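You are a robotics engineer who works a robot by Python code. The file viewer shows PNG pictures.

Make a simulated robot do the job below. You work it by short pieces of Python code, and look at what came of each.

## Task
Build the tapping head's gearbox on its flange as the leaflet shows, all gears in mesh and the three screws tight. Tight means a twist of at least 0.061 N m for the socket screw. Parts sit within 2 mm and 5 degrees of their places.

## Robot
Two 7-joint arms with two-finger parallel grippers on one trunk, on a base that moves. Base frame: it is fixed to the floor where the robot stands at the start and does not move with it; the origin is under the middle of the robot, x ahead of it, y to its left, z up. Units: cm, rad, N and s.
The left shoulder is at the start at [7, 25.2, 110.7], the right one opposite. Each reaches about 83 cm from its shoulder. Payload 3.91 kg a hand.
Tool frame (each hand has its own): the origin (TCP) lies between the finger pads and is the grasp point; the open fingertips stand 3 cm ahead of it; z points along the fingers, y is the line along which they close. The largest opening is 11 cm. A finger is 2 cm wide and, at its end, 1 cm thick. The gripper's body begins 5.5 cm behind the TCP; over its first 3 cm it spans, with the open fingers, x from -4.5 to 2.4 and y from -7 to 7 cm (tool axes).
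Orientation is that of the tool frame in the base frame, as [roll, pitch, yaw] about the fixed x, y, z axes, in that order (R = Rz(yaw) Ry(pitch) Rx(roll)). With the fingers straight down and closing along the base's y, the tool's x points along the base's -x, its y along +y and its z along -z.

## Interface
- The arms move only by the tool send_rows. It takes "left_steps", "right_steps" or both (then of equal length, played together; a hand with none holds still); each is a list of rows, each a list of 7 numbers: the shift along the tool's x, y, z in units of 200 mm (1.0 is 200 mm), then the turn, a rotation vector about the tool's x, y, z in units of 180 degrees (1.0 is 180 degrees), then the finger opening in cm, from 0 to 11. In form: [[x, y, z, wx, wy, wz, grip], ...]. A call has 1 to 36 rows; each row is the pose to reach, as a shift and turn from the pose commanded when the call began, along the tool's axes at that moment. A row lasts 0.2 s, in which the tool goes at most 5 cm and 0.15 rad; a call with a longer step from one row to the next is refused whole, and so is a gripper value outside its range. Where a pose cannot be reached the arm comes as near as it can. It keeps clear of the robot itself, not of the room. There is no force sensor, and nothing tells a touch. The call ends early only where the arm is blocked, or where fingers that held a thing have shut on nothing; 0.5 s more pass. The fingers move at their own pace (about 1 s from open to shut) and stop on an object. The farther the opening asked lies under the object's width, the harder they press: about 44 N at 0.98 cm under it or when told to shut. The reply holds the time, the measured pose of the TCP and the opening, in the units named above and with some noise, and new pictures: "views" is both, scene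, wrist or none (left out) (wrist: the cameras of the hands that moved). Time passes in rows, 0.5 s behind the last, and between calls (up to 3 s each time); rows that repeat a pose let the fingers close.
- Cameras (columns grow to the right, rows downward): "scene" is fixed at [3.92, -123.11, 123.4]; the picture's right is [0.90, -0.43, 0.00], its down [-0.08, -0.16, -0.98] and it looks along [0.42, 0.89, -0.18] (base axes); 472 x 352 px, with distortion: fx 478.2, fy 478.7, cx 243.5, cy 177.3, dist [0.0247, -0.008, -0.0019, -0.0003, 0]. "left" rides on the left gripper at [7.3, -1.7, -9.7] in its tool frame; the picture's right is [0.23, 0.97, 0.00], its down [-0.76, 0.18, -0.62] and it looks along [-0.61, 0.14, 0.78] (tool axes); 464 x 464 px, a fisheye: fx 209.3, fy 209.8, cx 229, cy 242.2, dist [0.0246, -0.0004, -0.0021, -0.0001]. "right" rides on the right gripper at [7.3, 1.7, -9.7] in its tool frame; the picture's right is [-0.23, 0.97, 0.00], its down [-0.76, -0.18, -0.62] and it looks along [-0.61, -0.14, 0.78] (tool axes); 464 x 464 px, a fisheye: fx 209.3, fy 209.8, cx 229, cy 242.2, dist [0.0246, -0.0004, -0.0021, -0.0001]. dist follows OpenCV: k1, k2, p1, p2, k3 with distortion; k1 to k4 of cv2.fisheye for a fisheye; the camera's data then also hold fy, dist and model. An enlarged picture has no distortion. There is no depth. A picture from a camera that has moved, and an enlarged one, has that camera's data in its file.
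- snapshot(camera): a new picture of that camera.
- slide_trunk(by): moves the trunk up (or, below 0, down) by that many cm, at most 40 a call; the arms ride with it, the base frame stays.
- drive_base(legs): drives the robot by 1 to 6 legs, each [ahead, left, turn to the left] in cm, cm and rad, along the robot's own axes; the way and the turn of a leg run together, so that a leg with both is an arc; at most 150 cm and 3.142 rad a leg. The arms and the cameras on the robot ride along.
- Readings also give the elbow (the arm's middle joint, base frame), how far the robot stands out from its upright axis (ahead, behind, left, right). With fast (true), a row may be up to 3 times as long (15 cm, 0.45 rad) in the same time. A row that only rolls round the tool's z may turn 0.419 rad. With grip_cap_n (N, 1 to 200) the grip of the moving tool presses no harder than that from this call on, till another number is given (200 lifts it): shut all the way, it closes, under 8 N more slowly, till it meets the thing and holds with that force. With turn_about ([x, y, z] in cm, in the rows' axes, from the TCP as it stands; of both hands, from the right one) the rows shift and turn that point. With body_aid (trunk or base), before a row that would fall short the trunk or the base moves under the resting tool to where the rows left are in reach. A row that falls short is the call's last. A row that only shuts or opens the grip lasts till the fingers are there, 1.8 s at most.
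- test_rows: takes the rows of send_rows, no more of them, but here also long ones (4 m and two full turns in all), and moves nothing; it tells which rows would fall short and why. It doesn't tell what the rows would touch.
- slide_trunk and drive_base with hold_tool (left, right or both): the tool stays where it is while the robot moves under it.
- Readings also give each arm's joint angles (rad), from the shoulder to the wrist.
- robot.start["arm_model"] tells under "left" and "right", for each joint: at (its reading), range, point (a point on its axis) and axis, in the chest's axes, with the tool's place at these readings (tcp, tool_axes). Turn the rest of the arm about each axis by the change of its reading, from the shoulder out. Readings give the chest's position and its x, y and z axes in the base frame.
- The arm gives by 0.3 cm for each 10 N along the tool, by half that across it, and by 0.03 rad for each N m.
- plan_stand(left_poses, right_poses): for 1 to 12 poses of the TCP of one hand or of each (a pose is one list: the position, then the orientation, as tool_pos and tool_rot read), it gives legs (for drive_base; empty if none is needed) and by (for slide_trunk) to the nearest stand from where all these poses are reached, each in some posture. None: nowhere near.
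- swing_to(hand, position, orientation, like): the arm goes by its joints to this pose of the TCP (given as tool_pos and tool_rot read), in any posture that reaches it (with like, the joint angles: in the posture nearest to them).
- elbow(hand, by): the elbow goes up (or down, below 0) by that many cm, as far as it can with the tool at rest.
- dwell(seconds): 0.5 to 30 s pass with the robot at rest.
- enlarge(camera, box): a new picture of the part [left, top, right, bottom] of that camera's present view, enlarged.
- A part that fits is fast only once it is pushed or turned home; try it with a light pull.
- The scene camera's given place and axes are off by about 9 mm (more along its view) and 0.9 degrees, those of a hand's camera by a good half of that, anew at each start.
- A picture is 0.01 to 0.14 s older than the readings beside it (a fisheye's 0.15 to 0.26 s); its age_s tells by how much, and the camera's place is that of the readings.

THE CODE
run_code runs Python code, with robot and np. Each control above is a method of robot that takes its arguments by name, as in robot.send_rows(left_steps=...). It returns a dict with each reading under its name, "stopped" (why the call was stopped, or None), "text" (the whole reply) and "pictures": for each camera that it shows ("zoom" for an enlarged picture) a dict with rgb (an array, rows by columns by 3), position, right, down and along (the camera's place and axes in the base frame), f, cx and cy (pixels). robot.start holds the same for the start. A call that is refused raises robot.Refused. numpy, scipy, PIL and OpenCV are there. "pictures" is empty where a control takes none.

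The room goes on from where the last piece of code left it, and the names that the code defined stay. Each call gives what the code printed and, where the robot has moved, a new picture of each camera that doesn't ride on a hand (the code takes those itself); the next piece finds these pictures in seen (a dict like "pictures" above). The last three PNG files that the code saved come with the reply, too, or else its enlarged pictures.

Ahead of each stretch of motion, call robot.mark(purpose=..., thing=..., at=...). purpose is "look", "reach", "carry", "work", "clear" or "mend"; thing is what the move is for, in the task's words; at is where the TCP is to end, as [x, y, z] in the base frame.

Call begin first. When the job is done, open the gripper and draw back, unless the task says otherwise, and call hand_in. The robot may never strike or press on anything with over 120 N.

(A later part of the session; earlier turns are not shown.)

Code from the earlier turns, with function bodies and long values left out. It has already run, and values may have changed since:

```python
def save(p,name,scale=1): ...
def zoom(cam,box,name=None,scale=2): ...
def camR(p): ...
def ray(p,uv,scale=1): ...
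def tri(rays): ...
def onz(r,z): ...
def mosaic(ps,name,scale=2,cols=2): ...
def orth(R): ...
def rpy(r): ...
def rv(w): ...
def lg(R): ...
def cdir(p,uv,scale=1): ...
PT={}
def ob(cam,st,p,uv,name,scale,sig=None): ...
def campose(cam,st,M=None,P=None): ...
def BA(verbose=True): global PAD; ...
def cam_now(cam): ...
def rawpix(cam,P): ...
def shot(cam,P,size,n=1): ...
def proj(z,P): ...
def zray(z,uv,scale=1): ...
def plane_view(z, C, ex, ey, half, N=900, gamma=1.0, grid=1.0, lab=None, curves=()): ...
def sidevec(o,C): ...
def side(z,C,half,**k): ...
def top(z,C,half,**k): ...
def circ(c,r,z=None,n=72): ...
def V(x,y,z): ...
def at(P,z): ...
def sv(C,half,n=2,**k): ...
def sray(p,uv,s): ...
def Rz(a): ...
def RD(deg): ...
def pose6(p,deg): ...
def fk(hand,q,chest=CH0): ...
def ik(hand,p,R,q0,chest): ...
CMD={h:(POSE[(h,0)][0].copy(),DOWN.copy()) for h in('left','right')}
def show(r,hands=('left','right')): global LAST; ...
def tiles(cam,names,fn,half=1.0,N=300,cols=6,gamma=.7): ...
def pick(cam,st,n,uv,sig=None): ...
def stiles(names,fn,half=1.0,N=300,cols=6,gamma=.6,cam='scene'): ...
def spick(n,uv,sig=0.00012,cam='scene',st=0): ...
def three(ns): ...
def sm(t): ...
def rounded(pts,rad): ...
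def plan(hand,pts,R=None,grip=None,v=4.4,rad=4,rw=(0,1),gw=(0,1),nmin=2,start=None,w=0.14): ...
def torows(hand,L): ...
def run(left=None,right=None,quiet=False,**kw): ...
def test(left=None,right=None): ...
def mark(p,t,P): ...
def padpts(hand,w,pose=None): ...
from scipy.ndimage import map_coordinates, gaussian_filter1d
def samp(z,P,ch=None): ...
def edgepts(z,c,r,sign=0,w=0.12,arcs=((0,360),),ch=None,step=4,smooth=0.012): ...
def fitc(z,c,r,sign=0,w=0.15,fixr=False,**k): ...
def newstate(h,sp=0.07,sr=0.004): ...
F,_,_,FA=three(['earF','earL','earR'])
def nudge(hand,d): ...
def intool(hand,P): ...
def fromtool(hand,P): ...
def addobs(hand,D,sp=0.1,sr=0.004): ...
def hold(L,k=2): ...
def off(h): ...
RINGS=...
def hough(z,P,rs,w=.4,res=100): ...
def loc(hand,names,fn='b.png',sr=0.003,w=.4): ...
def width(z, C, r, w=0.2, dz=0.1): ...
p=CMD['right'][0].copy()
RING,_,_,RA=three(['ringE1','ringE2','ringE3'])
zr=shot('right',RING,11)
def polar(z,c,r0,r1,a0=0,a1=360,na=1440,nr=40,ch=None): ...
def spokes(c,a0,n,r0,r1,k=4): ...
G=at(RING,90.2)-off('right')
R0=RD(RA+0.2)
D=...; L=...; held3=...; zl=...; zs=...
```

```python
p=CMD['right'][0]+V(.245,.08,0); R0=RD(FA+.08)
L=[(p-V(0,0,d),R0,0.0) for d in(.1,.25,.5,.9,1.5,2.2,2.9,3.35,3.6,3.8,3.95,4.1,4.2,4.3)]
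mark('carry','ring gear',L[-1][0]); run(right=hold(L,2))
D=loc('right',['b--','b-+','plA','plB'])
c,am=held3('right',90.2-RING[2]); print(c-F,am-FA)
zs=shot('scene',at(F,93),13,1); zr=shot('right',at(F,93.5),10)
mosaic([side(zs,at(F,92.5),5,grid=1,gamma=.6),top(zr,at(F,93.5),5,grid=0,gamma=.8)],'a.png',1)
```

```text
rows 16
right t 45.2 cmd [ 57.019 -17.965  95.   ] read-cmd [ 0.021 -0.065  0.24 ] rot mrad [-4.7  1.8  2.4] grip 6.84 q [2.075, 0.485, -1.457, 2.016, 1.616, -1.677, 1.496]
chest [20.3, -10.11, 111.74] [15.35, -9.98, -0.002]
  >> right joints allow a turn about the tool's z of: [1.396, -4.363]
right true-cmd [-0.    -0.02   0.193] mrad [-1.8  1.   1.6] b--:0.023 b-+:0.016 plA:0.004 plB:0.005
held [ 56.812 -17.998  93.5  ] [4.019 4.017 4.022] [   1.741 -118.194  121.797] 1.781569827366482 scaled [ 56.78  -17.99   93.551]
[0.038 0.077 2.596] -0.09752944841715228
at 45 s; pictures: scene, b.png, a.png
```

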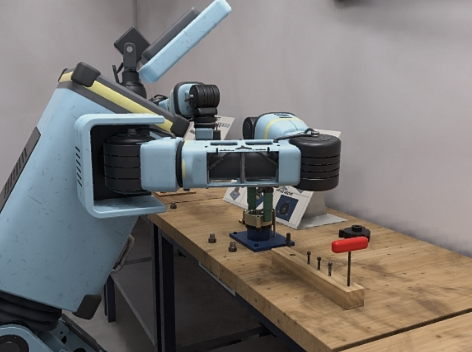

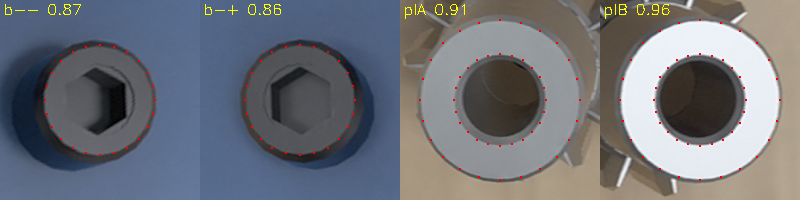

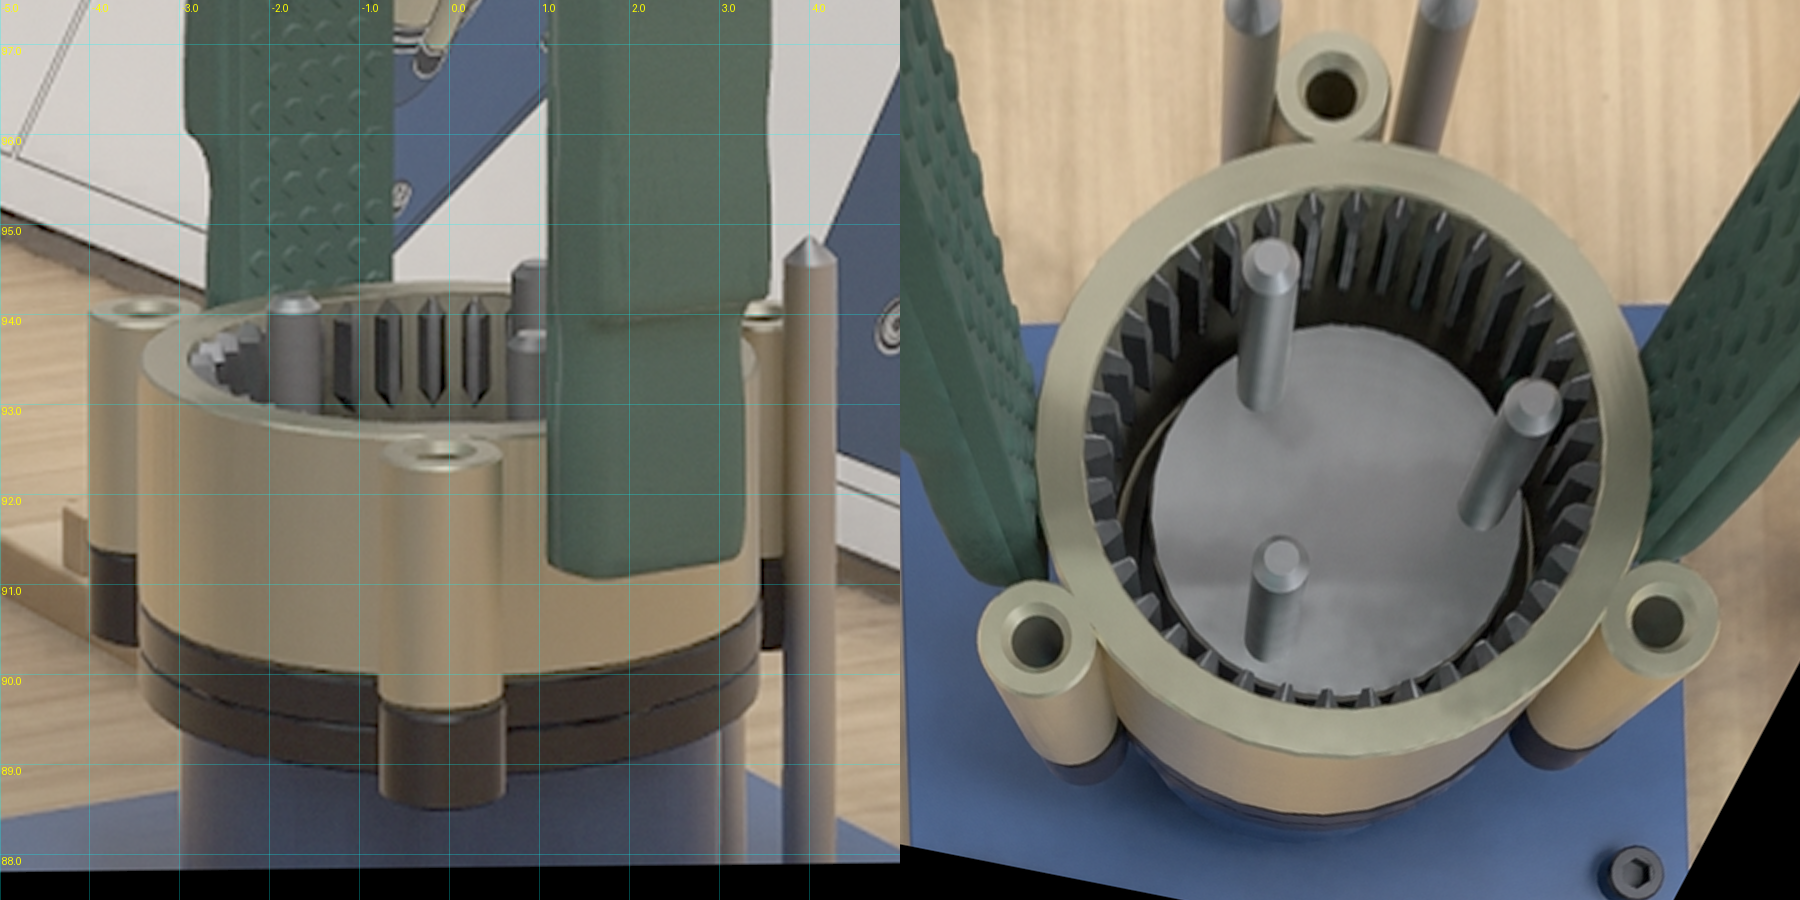

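```python
zA=shot('right',at(PT['plA'],87.1),3); zB=shot('right',at(PT['plB'],87.1),3); zC=shot('left',at(PT['plC'],87.1),3)
def phase(z,c,r0=.8,r1=.98,n=12,a0=0,a1=360):
    na=int((a1-a0)*4); I=polar(z,c,r0,r1,a0,a1,na).mean(0); H=-gaussian_filter1d(I,5,order=2,mode='wrap'); H=np.clip(H,0,np.percentile(H,97))
    a=np.linspace(a0,a1,na,endpoint=False); per=360/n; k=np.round((a%per)*4).astype(int)%int(per*4)
    S=gaussian_filter1d(np.bincount(k,H)/np.bincount(k),2,mode='wrap'); return S.argmax()/4
ims=[]; PH={}
for n,z in(('plA',zA),('plB',zB),('plC',zC)):
    c,sc=hough(z,PT[n],RINGS['pl'],.2); c=at(c,PT[n][2]-1.02); PH[n]=phase(z,c); print(n,c,PH[n])
    ims.append(top(z,c,1.4,N=600,grid=0,gamma=.8,curves=[spokes(c,PH[n],12,1.05,1.35)]))
mosaic(ims,'a.png',1,3)
def pins(hand,zt=94.2,fn='c.png',ks=(0,1,2),a0=31.8):
    E=[];ims=[]
    for k in ks:
        a=np.radians(a0+120*k); P=at(F,zt)+1.8*V(np.cos(a),np.sin(a),0); z=shot(hand,P,2); c,sc=hough(z,P,(.18,),.3); E.append(c)
        ims.append(top(z,c,.6,N=200,grid=0,curves=[circ(c,.18,n=16)]))
        print('pin',k,c-F,round(sc,2))
    if fn: mosaic(ims,fn,1,3)
    return E
E=pins('right'); print(three(E)); E2=pins('left',fn='b.png'); print(three(E2))
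for a,b in zip(E,E2):
    oa,ob_=cam_now('right')[0],cam_now('left')[0]; X,e=tri([(oa,(a-oa)/np.linalg.norm(a-oa)),(ob_,(b-ob_)/np.linalg.norm(b-ob_))]); print(X-F,X[2],e)
```

```text
plA [ 45.787 -13.887  87.089] 28.75
plB [ 47.72  -22.204  87.09 ] 8.75
plC [47.404 24.587 87.086] 5.0
pin 0 [1.585 0.922 3.296] 0.67
pin 1 [-1.543  0.821  3.296] 0.8
pin 2 [ 0.11  -1.837  3.296] 0.61
(array([ 56.825, -18.107,  94.2  ]), array([1.806, 1.808, 1.807]), array([ 31.848, 151.862, -88.104]), np.float64(31.868641361391298))
pin 0 [1.619 1.059 3.296] 0.17
pin 1 [-1.467  0.841  3.296] 0.77
pin 2 [ 0.175 -1.813  3.296] 0.68
(array([ 56.883, -18.046,  94.2  ]), array([1.828, 1.773, 1.843]), array([ 34.297, 152.742, -87.961]), np.float64(33.02565798553482))
[1.694 0.912 3.178] 94.0825741255805 [0.01, 0.01]
[-1.489  0.819  3.265] 94.16949121082044 [0.035, 0.035]
[ 0.173 -1.858  3.25 ] 94.1546795514901 [0.027, 0.027]
at 45 s; pictures: a.png, c.png, b.png
```

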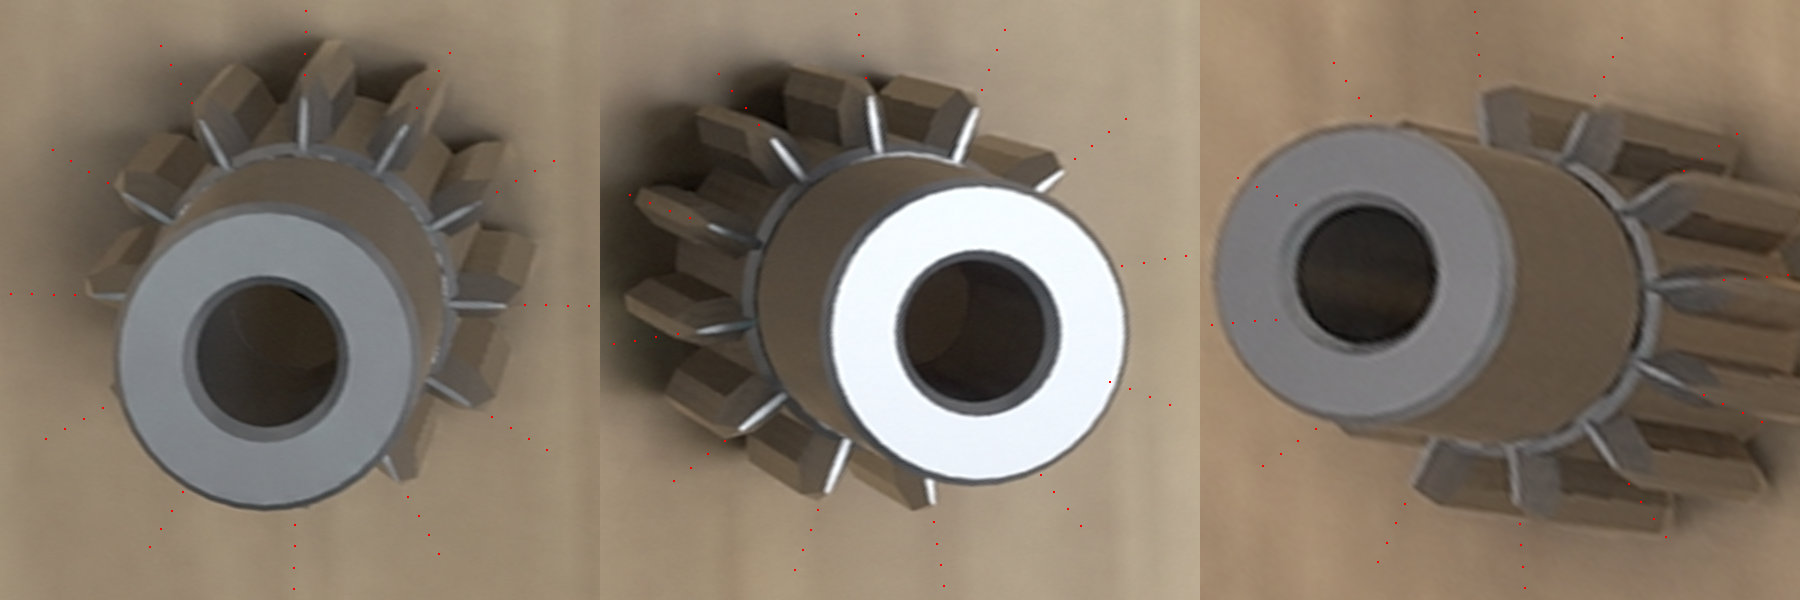

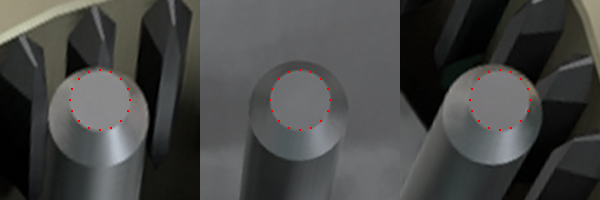

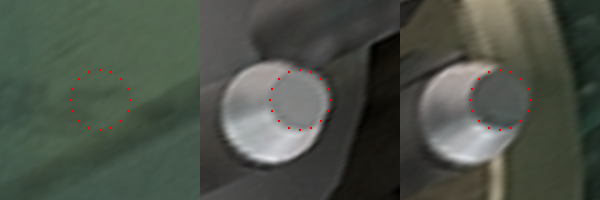

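```python
p=CMD['right'][0]+V(-.02,-.07,.13); R0=CMD['right'][1]
mark('clear','ring gear',at(p,99))
run(right=[(p+V(0,.04,0),R0,0.0),(p,R0,0.0),(p,R0,7.7)],quiet=True)
PB=PT['plB']; ZP=PB[2]+3-.7
L=plan('right',[at(p,100),at(PB,99),at(PB,ZP+1.8)],RD(12),2.6,rad=[2.2,4],rw=(.2,.85),gw=(.2,.8)); test(right=L)
mark('reach','planet gear',at(PB,ZP)); run(right=hold(L,2))
D=loc('right',['plA','plB','b-+'])
print(intool('right',PB))
zs=shot('scene',at(PB,88),7,1); zl=shot('left',at(F,93),12)
mosaic([side(zs,at(PB,88),2.5,grid=.5,gamma=.6,curves=[padpts('right',LAST['right_grip_width'])]),side(zl,at(F,92.5),5,grid=0,gamma=.7)],'a.png',.8)
zs=shot('scene',at(F,92),12,2)
print('ring',width(zs,at(F,92.3),3.43),width(zl,at(F,92.5),3.43),'flange',width(zs,at(F,90.2),3.43),width(zl,at(F,90.5),3.43))
for n in('earF','earL','earR'): print(n,hough(shot('left',at(PT[n],93.53),3),at(PT[n],93.53),RINGS['ri'])[0]-PT[n])
```

```text
right 7 every row is in reach
rows 9
right t 48.0 cmd [ 47.718 -22.205  92.21 ] read-cmd [-0.048  0.325  0.15 ] rot mrad [ 1.2 -2.8 -2.8] grip 2.63 q [2.007, 0.635, -1.48, 2.402, 1.566, -1.646, 1.553]
chest [20.41, -10.06, 111.8] [15.35, -9.98, -0.002]
  >> right joints allow a turn about the tool's z of: [1.396, -4.538]
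right true-cmd [-0.022  0.169  0.072] mrad [ 0.4 -1.  -0.6] plA:0.002 plB:0.002 b-+:0.014
[ 0.018 -0.171  4.172]
ring (np.float64(-0.03), np.float64(3.456)) (np.float64(-0.14), np.float64(3.403)) flange (np.float64(-0.006), np.float64(3.447)) (np.float64(-0.056), np.float64(3.469))
earF [0.018 0.085 2.624]
earL [0.013 0.111 2.628]
earR [-0.015  0.101  2.624]
at 48 s; pictures: scene, b.png, a.png
```

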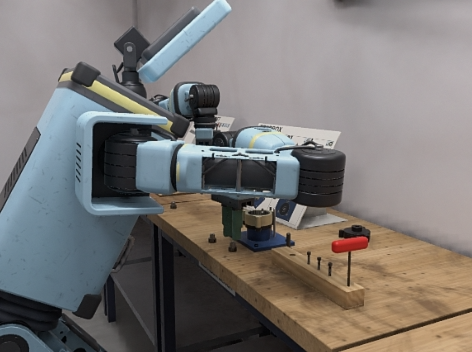

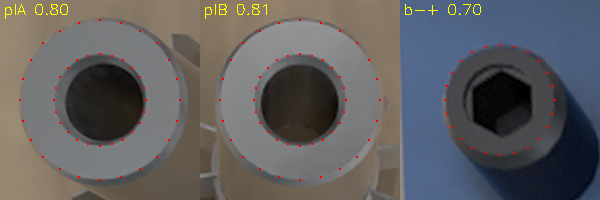

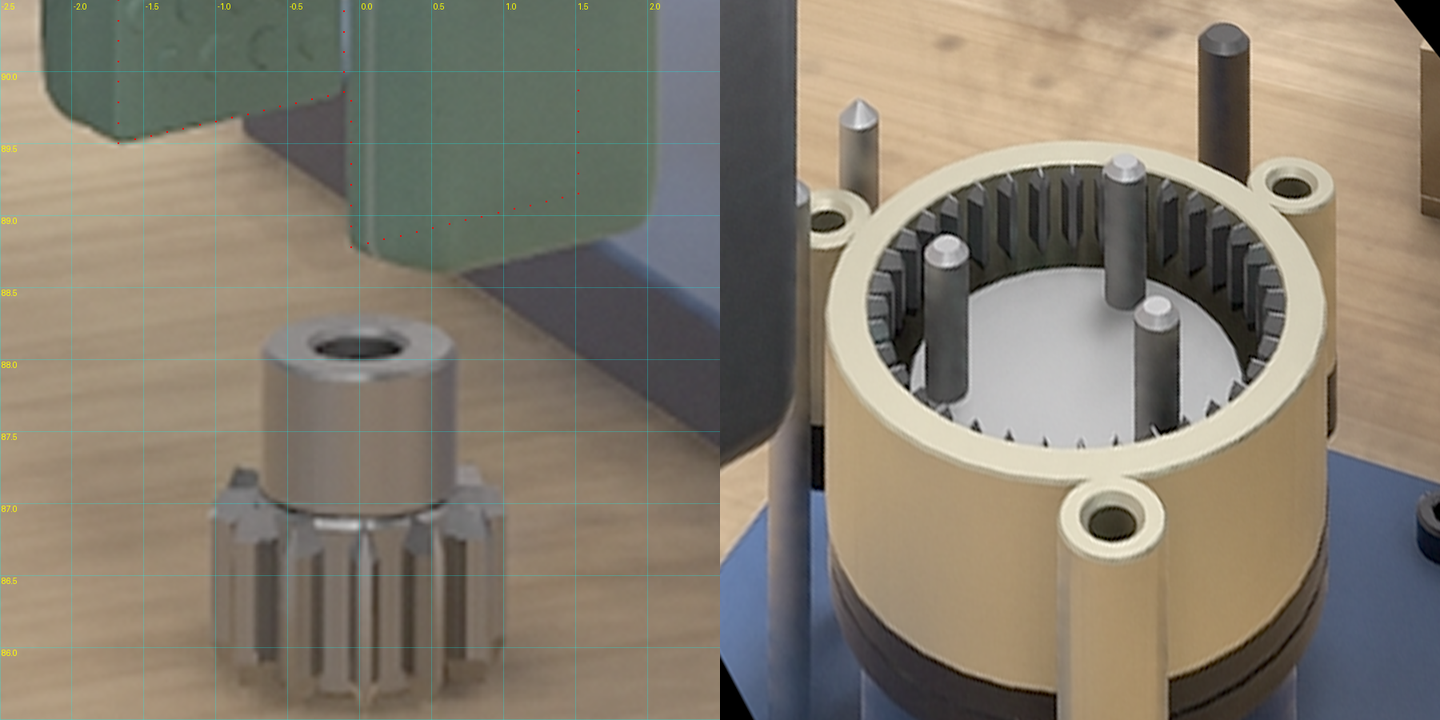

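```python
PIN=[e.copy() for e in E]
for k in range(3): PT['cpF%d'%k]=PIN[k]
G=at(PB,ZP)-off('right'); R0=RD(12)
L=plan('right',[G],R0,2.1,v=1.0); L+=[(G,R0,0.0)]
mark('reach','planet gear',G); run(right=L)
def held_planet(hand,zt=2.3,fn='a.png',extra=[]):
    P=fromtool(hand,V(0,0,zt)); z=shot(hand,P-V(0,0,.7),4.5); c,sc=hough(z,P,RINGS['pl'],.4)
    o=z['o']; az=np.degrees(np.arctan2(*(o-c)[1::-1])); cg=c-V(0,0,1.02)
    ph=phase(z,cg,a0=round(az)-60,a1=round(az)+60); print('planet top',c,'in tool',intool(hand,c),round(sc,2),'phase',ph)
    return c,ph,top(z,cg,1.8,N=700,grid=0,gamma=.7,curves=[spokes(cg,ph,12,1.05,1.35),circ(c,.367,n=24)])
if LAST['right_grip_width']>.9:
    c,ph,im=held_planet('right'); it=intool('right',c)
    psi=12+((1.6-ph+15)%30-15); R1=RD(psi); T=at(PIN[0],94.2+.5+2.22)-R1@it+V(.02,.07,-.05)
    L=plan('right',[at(G,101),at(T,101),T],R1,rad=[3,1.3],v=3.2,rw=(.2,.8)); test(right=L)
    mark('carry','planet gear',T-V(0,0,2.5)); run(right=hold(L,2))
    D=loc('right',['cpF1','b--','b-+','plA'])
    c,ph,im=held_planet('right'); print(c-PIN[0])
    DL=loc('left',['b++','b-+','plA','plC','sun'],'c.png')
    zs=shot('scene',at(PIN[0],95),7,1); zl=shot('left',at(PIN[0],95),6)
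    mosaic([im,side(zs,at(PIN[0],95),2,N=700,grid=.5,gamma=.6),side(zl,at(PIN[0],95),2,N=700,grid=.5,gamma=.6)],'a.png',.9,3)
```

```text
rows 3
right t 49.3 cmd [ 47.74  -22.374  90.338] read-cmd [-0.06  -0.076  0.172] rot mrad [ 0.8 -0.9 -2.8] grip 1.16 q [1.969, 0.654, -1.511, 2.407, 1.506, -1.63, 1.538]
chest [20.41, -10.05, 111.8] [15.35, -9.98, -0.002]
  >> right joints allow a turn about the tool's z of: [1.396, -4.538]
planet top [ 47.772 -22.349  88.038] in tool [-0.036  0.018  2.3  ] 0.76 phase 7.5
right 11 every row is in reach
rows 13
right t 52.0 cmd [ 58.346 -17.105  99.17 ] read-cmd [ 0.014 -0.085  0.23 ] rot mrad [-2.5 -1.3  1.1] grip 1.16 q [2.15, 0.445, -1.415, 1.93, 1.695, -1.723, 1.388]
chest [20.39, -10.02, 111.61] [15.35, -9.98, -0.002]
  >> right joints allow a turn about the tool's z of: [1.571, -4.363]
right true-cmd [0.148 0.059 0.17 ] mrad [-1.2 -0.9  2.5] cpF1:0.005 b--:0.005 b-+:0.019 plA:0.006
planet top [ 58.532 -17.025  97.04 ] in tool [-0.038  0.019  2.3  ] 0.69 phase 8.5
[0.172 0.128 2.84 ]
left true-cmd [0.137 0.008 0.017] mrad [-0.5 -1.2  8.2] b++:0.021 b-+:0.031 plA:0.014 plC:0.002 sun:0.024
at 52 s; pictures: scene, b.png, c.png, a.png
```

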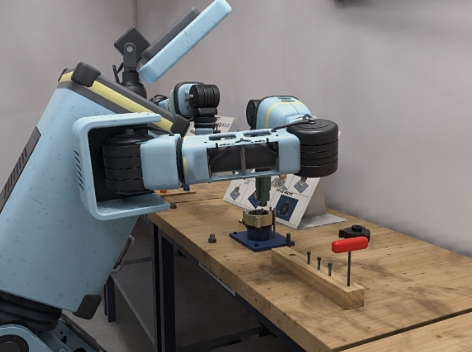

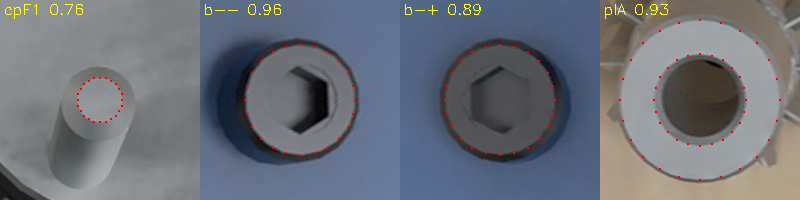

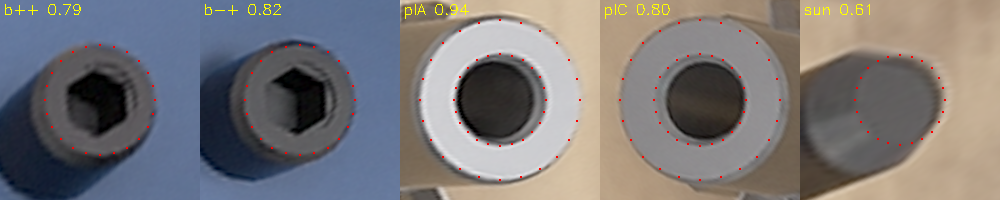

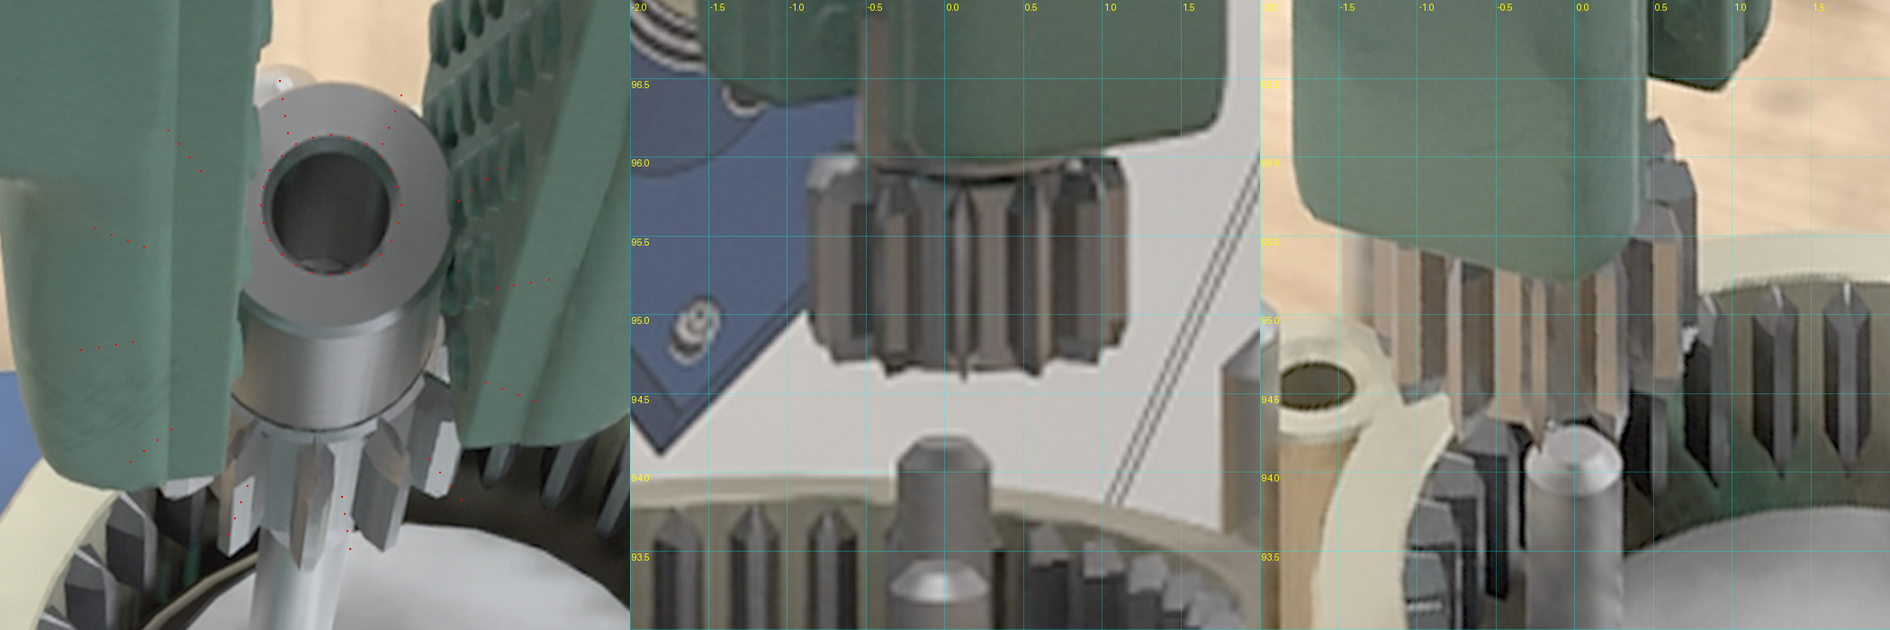

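```python
p=CMD['right'][0]+V(-.21,-.10,0); R0=RD(psi+1)
L=[(p-V(0,0,d),R0,0.0) for d in(.15,.35,.55,.75,1.0,1.3,1.55,1.8,2.1,2.4,2.58,2.68)]
mark('carry','planet gear',L[-1][0]); run(right=hold(L,2))
D=loc('right',['cpF1','b--','b-+','plA'])
c,ph,im=held_planet('right'); print(c-PIN[0])
zs=shot('scene',at(PIN[0],94),7,1); zl=shot('left',at(PIN[0],94),6)
mosaic([im,side(zs,at(PIN[0],94),2,N=700,grid=.5,gamma=.6),side(zl,at(PIN[0],94),2,N=700,grid=.5,gamma=.6)],'a.png',.9,3)
```

```text
rows 14
right t 54.9 cmd [ 58.136 -17.205  96.49 ] read-cmd [0.154 0.045 0.3  ] rot mrad [ 1.9 -2.8 -2.3] grip 1.16 q [2.103, 0.457, -1.442, 1.958, 1.639, -1.689, 1.381]
chest [20.37, -10.0, 111.62] [15.35, -9.98, -0.002]
  >> right joints allow a turn about the tool's z of: [1.571, -4.363]
right true-cmd [0.139 0.073 0.265] mrad [ 2.1 -1.2 -0.3] cpF1:0.007 b--:0.012 b-+:0.014 plA:0.004
planet top [ 58.316 -17.102  94.455] in tool [-0.041  0.019  2.3  ] 0.67 phase 24.0
[-0.044  0.051  0.255]
at 55 s; pictures: scene, b.png, a.png
```

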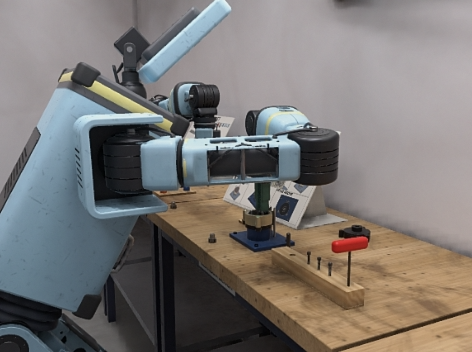

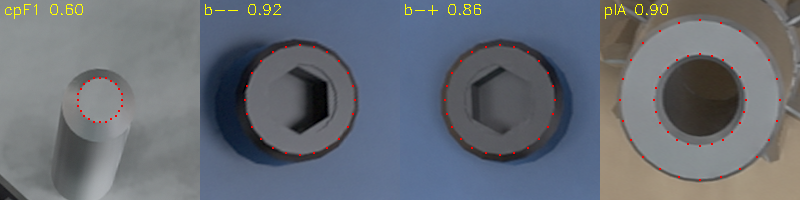

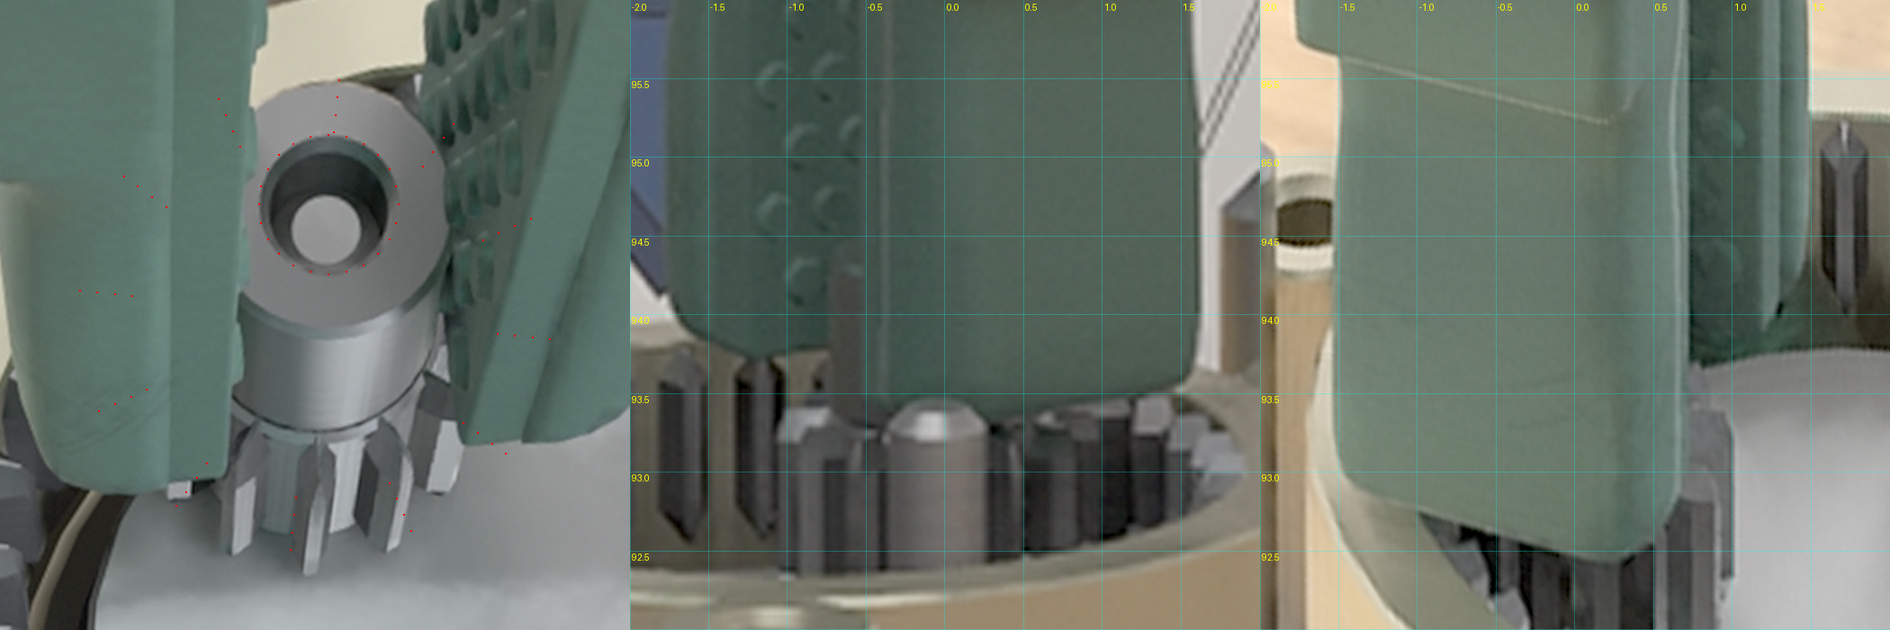

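```python
p=CMD['right'][0]+V(0,0,.06); R0=CMD['right'][1]
mark('clear','planet gear',at(p,100))
run(right=[(p,R0,1.95)],quiet=True)
PA=PT['plA']
L=plan('right',[at(p,100.5),at(PA,99.5),at(PA,ZP+1.8)],RD(10),2.6,rad=[2,4],rw=(.2,.85),gw=(.2,.8),v=3.8); test(right=L)
mark('reach','planet gear',at(PA,ZP)); run(right=hold(L,2))
D=loc('right',['plA','b--','b++','washer'])
print(intool('right',PA))
zs=shot('scene',at(PA,88),7,1); zl=shot('left',at(F,93),12)
mosaic([side(zs,at(PA,88),2.5,grid=.5,gamma=.6,curves=[padpts('right',LAST['right_grip_width'])]),top(zl,at(F,93.4),3.6,grid=0,gamma=.7)],'a.png',.8)
```

```text
right 9 every row is in reach
rows 11
right t 58.0 cmd [ 45.789 -13.888  92.21 ] read-cmd [ 0.121 -0.082 -0.09 ] rot mrad [-1.1  2.9 -0.9] grip 2.57 q [2.065, 0.337, -1.539, 2.286, 1.578, -1.6, 1.773]
chest [20.39, -10.07, 111.69] [15.35, -9.98, -0.002]
  >> right joints allow a turn about the tool's z of: [1.222, -4.712]
right true-cmd [ 0.156  0.003 -0.159] mrad [-0.4  1.6 -0.9] plA:0.001 b--:0.004
[0.148 0.024 3.943]
at 58 s; pictures: scene, b.png, a.png
```

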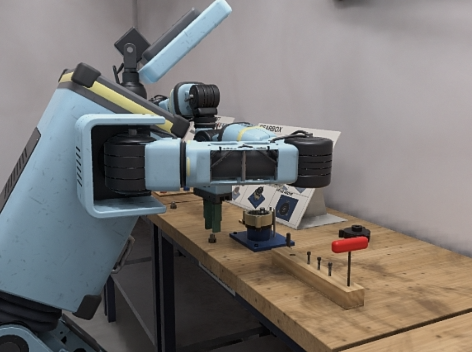

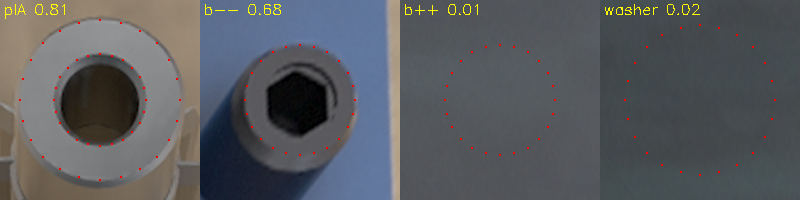

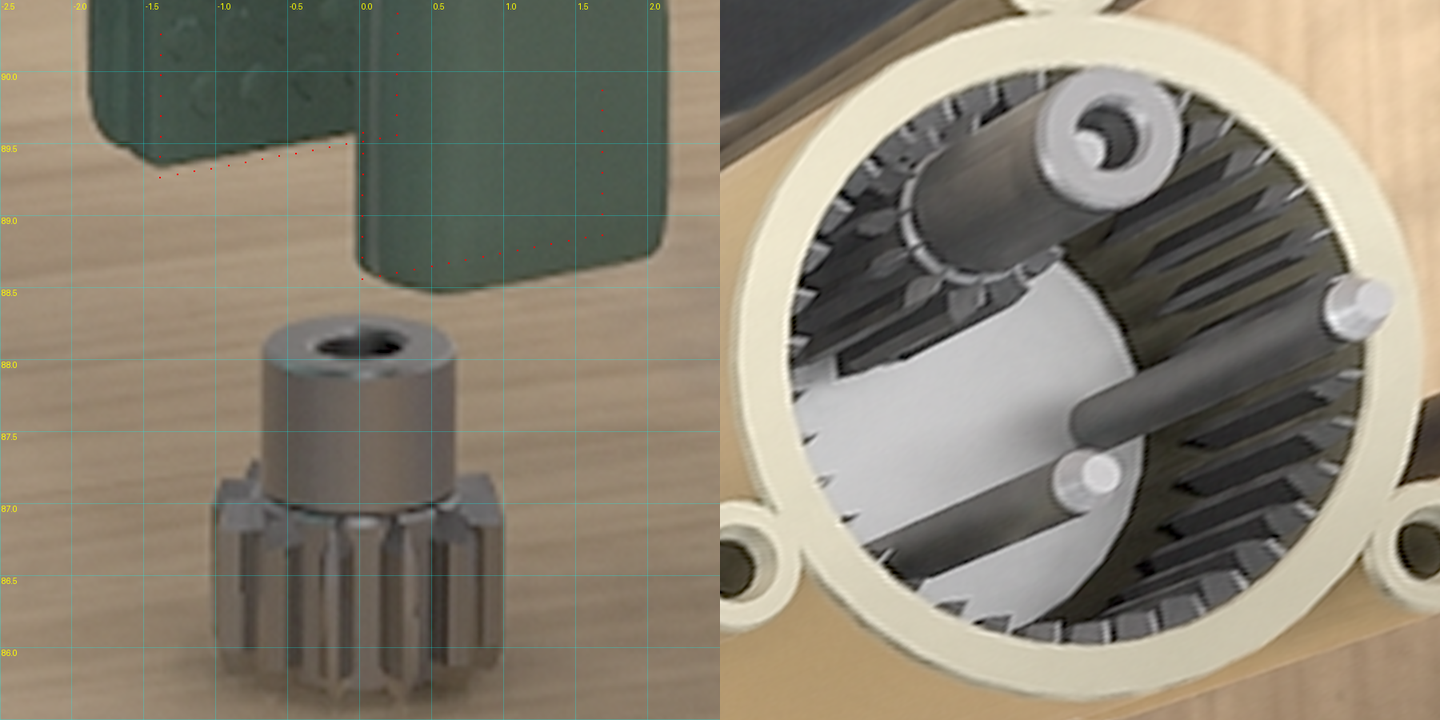

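```python
for k,n in enumerate(('earF','earL','earR')): PT['riF%d'%k]=at(PT[n],93.53)+V(.01,.04,0)
stiles(['riF0','riF1','riF2','cpF1','cpF2'],'c.png')
nudge('right',(.11,0,-.08))
G=at(PA,ZP)-off('right'); R0=RD(10)
L=plan('right',[G],R0,2.1,v=1.0); L+=[(G,R0,0.0)]
mark('reach','planet gear',G); run(right=L)
if LAST['right_grip_width']>.9:
    c,ph,im=held_planet('right'); it=intool('right',c)
    psi=13; R1=RD(psi); T=at(PIN[2],94.2+.5+2.22)-R1@it+V(-.08,.03,-.05)
    L=plan('right',[at(G,101),at(T,101),T],R1,rad=[3,1.3],v=3.2,rw=(.2,.8)); test(right=L)
    mark('carry','planet gear',T-V(0,0,2.5)); run(right=hold(L,2))
    D=loc('right',['cpF1','b--','b-+','riF1','riF2','sun'])
    c,ph,im=held_planet('right'); print(c-PIN[2])
    DL=loc('left',['b++','b-+','plC','sun','riF1','riF2','cpF1'],None)
    zs=shot('scene',at(PIN[2],95),7,1); zl=shot('left',at(PIN[2],95),6)
    mosaic([im,side(zs,at(PIN[2],95),2,N=700,grid=.5,gamma=.6),side(zl,at(PIN[2],95),2,N=700,grid=.5,gamma=.6)],'a.png',.9,3)
```

```text
rows 3
right t 59.2 cmd [ 45.679 -13.888  90.49 ] read-cmd [0.091 0.028 0.18 ] rot mrad [-1.5  4.8  1.1] grip 1.22 q [2.037, 0.335, -1.571, 2.288, 1.532, -1.587, 1.775]
chest [20.39, -10.07, 111.69] [15.35, -9.98, -0.002]
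  >> right joints allow a turn about the tool's z of: [1.222, -4.712]
planet top [ 45.597 -13.874  88.19 ] in tool [0.079 0.029 2.3  ] 0.73 phase 29.0
right 11 every row is in reach
rows 13
right t 61.9 cmd [ 56.888 -19.892  99.17 ] read-cmd [0.002 0.002 0.32 ] rot mrad [ 2.2 -2.6 -2.3] grip 1.22 q [2.122, 0.539, -1.386, 2.039, 1.695, -1.738, 1.283]
chest [20.43, -10.14, 111.89] [15.35, -9.98, -0.002]
  >> right joints allow a turn about the tool's z of: [1.745, -4.189]
right true-cmd [ 0.013 -0.126  0.046] mrad [ 4.1 -0.6  2.4] cpF1:0.043 b--:0.013 b-+:0.019 riF1:0.030 riF2:0.022 sun:0.020
planet top [ 56.827 -19.999  96.916] in tool [0.071 0.026 2.3  ] 0.71 phase 1.25
[-0.057 -0.087  2.716]
left true-cmd [ 0.115 -0.025  0.049] mrad [-0.2 -2.3  8.3] b++:0.043 b-+:0.062 plC:0.003 sun:0.059 riF1:0.041 riF2:0.020 cpF1:0.048
at 62 s; pictures: scene, c.png, b.png, a.png
```

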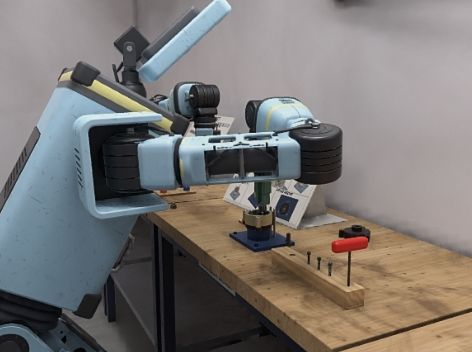

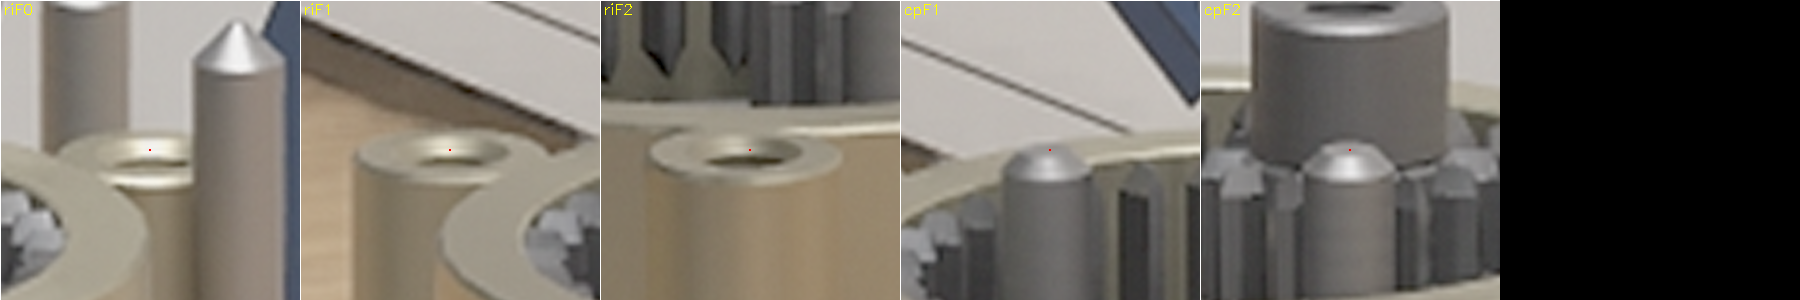

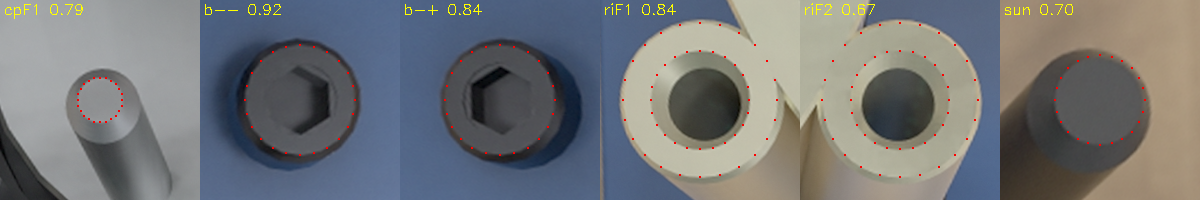

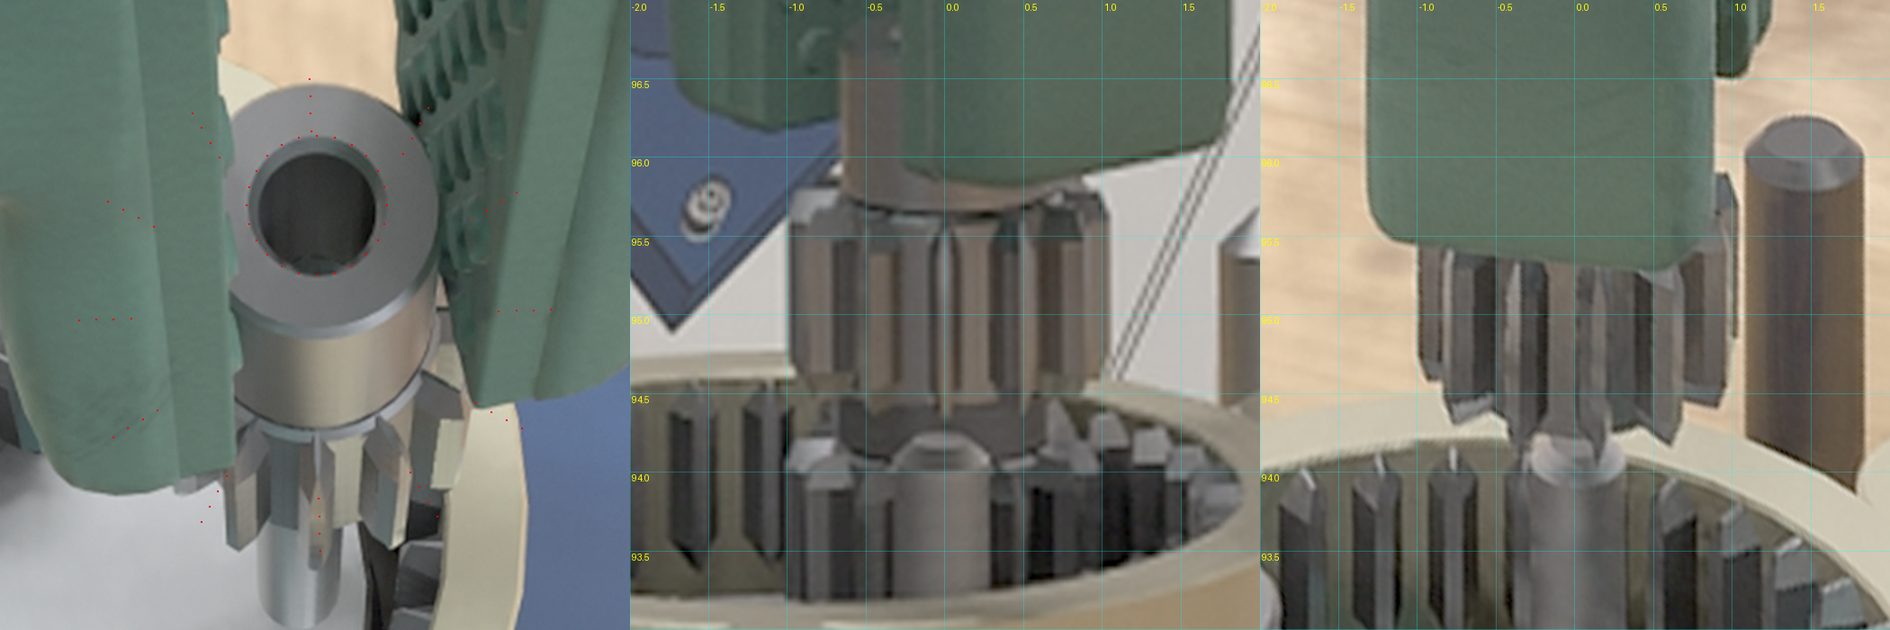

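```python
p=CMD['right'][0]+V(-.02,.075,0); R0=RD(psi+1)
L=[(p-V(0,0,d),R0,0.0) for d in(.15,.35,.55,.8,1.1,1.35,1.6,1.9,2.2,2.42,2.53)]
mark('carry','planet gear',L[-1][0]); run(right=hold(L,2))
D=loc('right',['cpF1','b--','b-+','riF1','riF2','sun'],None)
c,ph,im=held_planet('right'); print(c-PIN[2])
zs=shot('scene',at(PIN[2],94),7,1)
zS=shot('right',at(PT['sun'],88),5); cS=at(hough(shot('right',PT['sun'],2),PT['sun'],RINGS['su'],.2)[0],87.1); phS=phase(zS,cS); print(cS,phS)
mosaic([im,side(zs,at(PIN[2],94),2,N=700,grid=.5,gamma=.6),top(zS,cS,1.5,N=700,grid=0,gamma=.5,curves=[spokes(cS,phS,12,1.05,1.35)])],'a.png',.9,3)
```

```text
rows 13
right t 64.6 cmd [ 56.868 -19.817  96.64 ] read-cmd [ 0.032 -0.053  0.26 ] rot mrad [ 2.5 -3.5  0.2] grip 1.22 q [2.077, 0.545, -1.412, 2.053, 1.641, -1.71, 1.265]
chest [20.41, -10.14, 111.89] [15.35, -9.98, -0.002]
  >> right joints allow a turn about the tool's z of: [1.745, -4.189]
right true-cmd [-0.003 -0.08   0.182] mrad [ 2.3 -3.4  1. ] cpF1:0.041 b--:0.015 b-+:0.012 riF1:0.007 riF2:0.012 sun:0.016
planet top [ 56.798 -19.883  94.522] in tool [0.07  0.026 2.3  ] 0.69 phase 2.0
[-0.086  0.029  0.322]
[ 58.988 -29.233  87.1  ] 1.0
at 65 s; pictures: scene, a.png
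```

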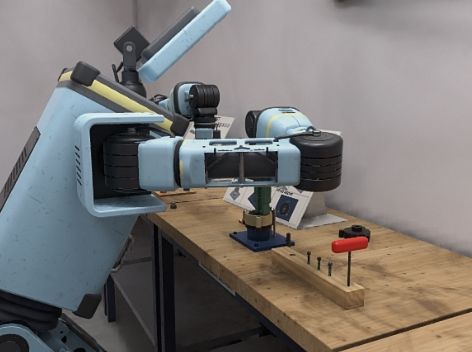

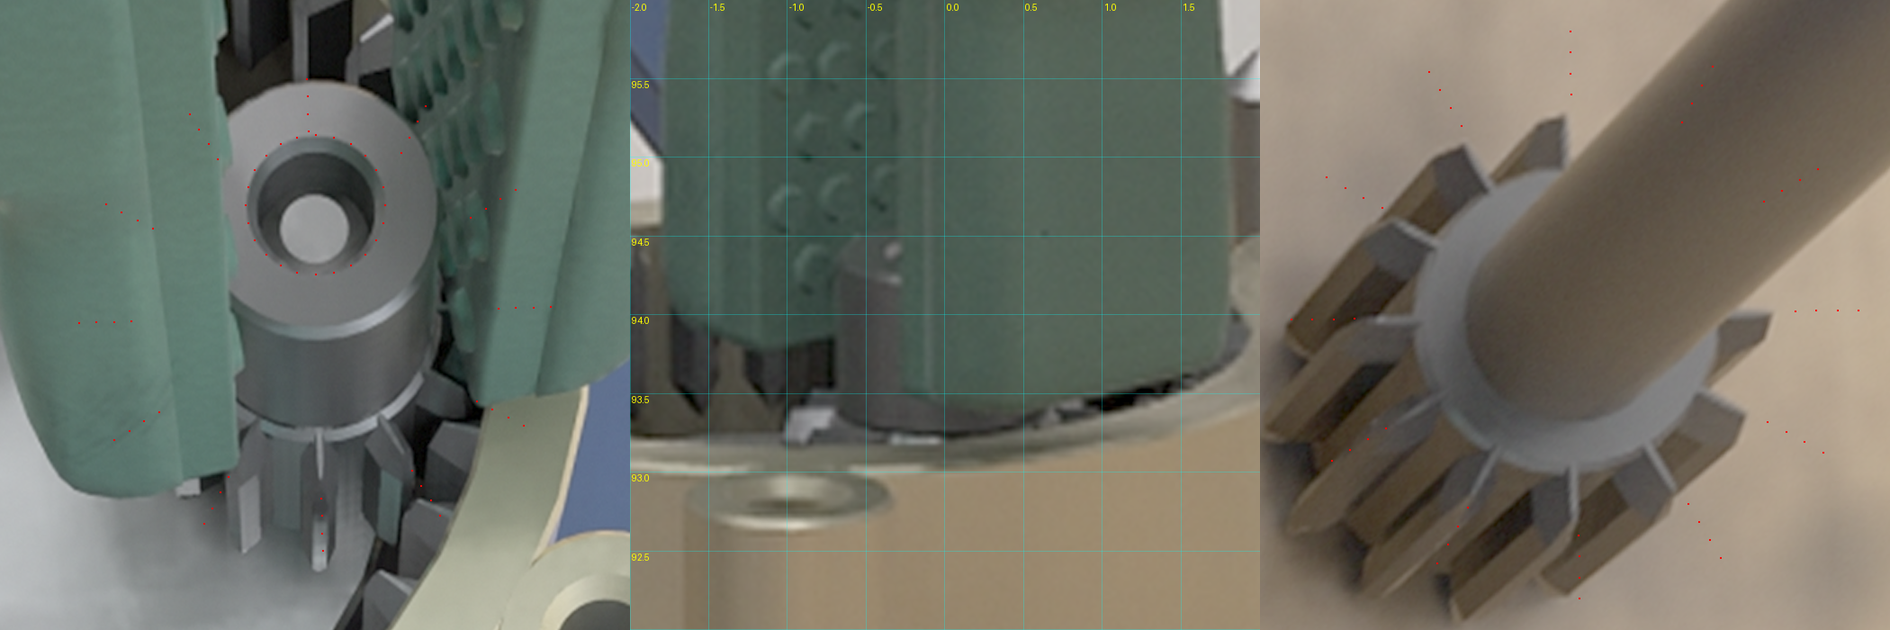

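```python
p=CMD['right'][0]+V(0,0,.08); R0=CMD['right'][1]
mark('clear','planet gear',V(56,-43,105))
run(right=[(p,R0,1.95)],quiet=True)
PC=PT['plC']
LR=plan('right',[at(p,102),V(56,-43,105)],RD(25),2.4,rad=3,rw=(.2,.9),gw=(.2,.8))
LL=plan('left',[at(PC,98),at(PC,ZP+1.8)],RD(-10),2.6,rad=5,rw=(0,.85),gw=(.2,.8),nmin=len(LR)); test(LL,LR)
mark('reach','planet gear',at(PC,ZP)); run(hold(LL,2),hold(LR,2))
D=loc('left',['plC','washer','b-+'])
print(intool('left',PC))
zs=shot('scene',at(PC,88),7,1)
DR=loc('right',['scr1','scr2','scr3','sun','b--','b+-','riF0','riF1','riF2'],'c.png')
zr=shot('right',at(F,93),12)
mosaic([side(zs,at(PC,88),2.5,grid=.5,gamma=.6,curves=[padpts('left',LAST['left_grip_width'])]),top(zr,at(F,93.4),3.6,grid=0,gamma=.7)],'a.png',.8)
```

```text
left 10 every row is in reach
right 10 every row is in reach
rows 12
left t 68.0 cmd [47.361 24.529 92.21 ] read-cmd [ 0.109 -0.019  0.13 ] rot mrad [-0.9 -1.9  4.9] grip 2.49 q [1.993, 1.504, -1.456, 2.47, -1.553, 1.59, -2.346]
right t 68.0 cmd [ 56. -43. 105.] read-cmd [ 0.05 -0.15 -0.01] rot mrad [ 3.2 -0.7  0.3] grip 2.49 q [2.217, 1.183, -1.297, 2.093, 1.826, -1.887, 0.518]
chest [20.38, -10.13, 111.73] [15.35, -9.98, -0.002]
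  >> left joints allow a turn about the tool's z of: [0.524, -5.236]
  >> right joints allow a turn about the tool's z of: [2.443, -3.491]
left true-cmd [ 0.118 -0.041  0.043] mrad [-1.  -1.3  3.9] plC:0.001 washer:0.008
[0.129 0.024 4.148]
right true-cmd [ 0.091 -0.08  -0.137] mrad [1.1 1.  1.6] scr1:0.010 scr2:0.000 scr3:0.005 sun:0.024 b--:0.028 b+-:0.040 riF0:0.007 riF1:0.008 riF2:0.008
at 68 s; pictures: scene, b.png, c.png, a.png
```

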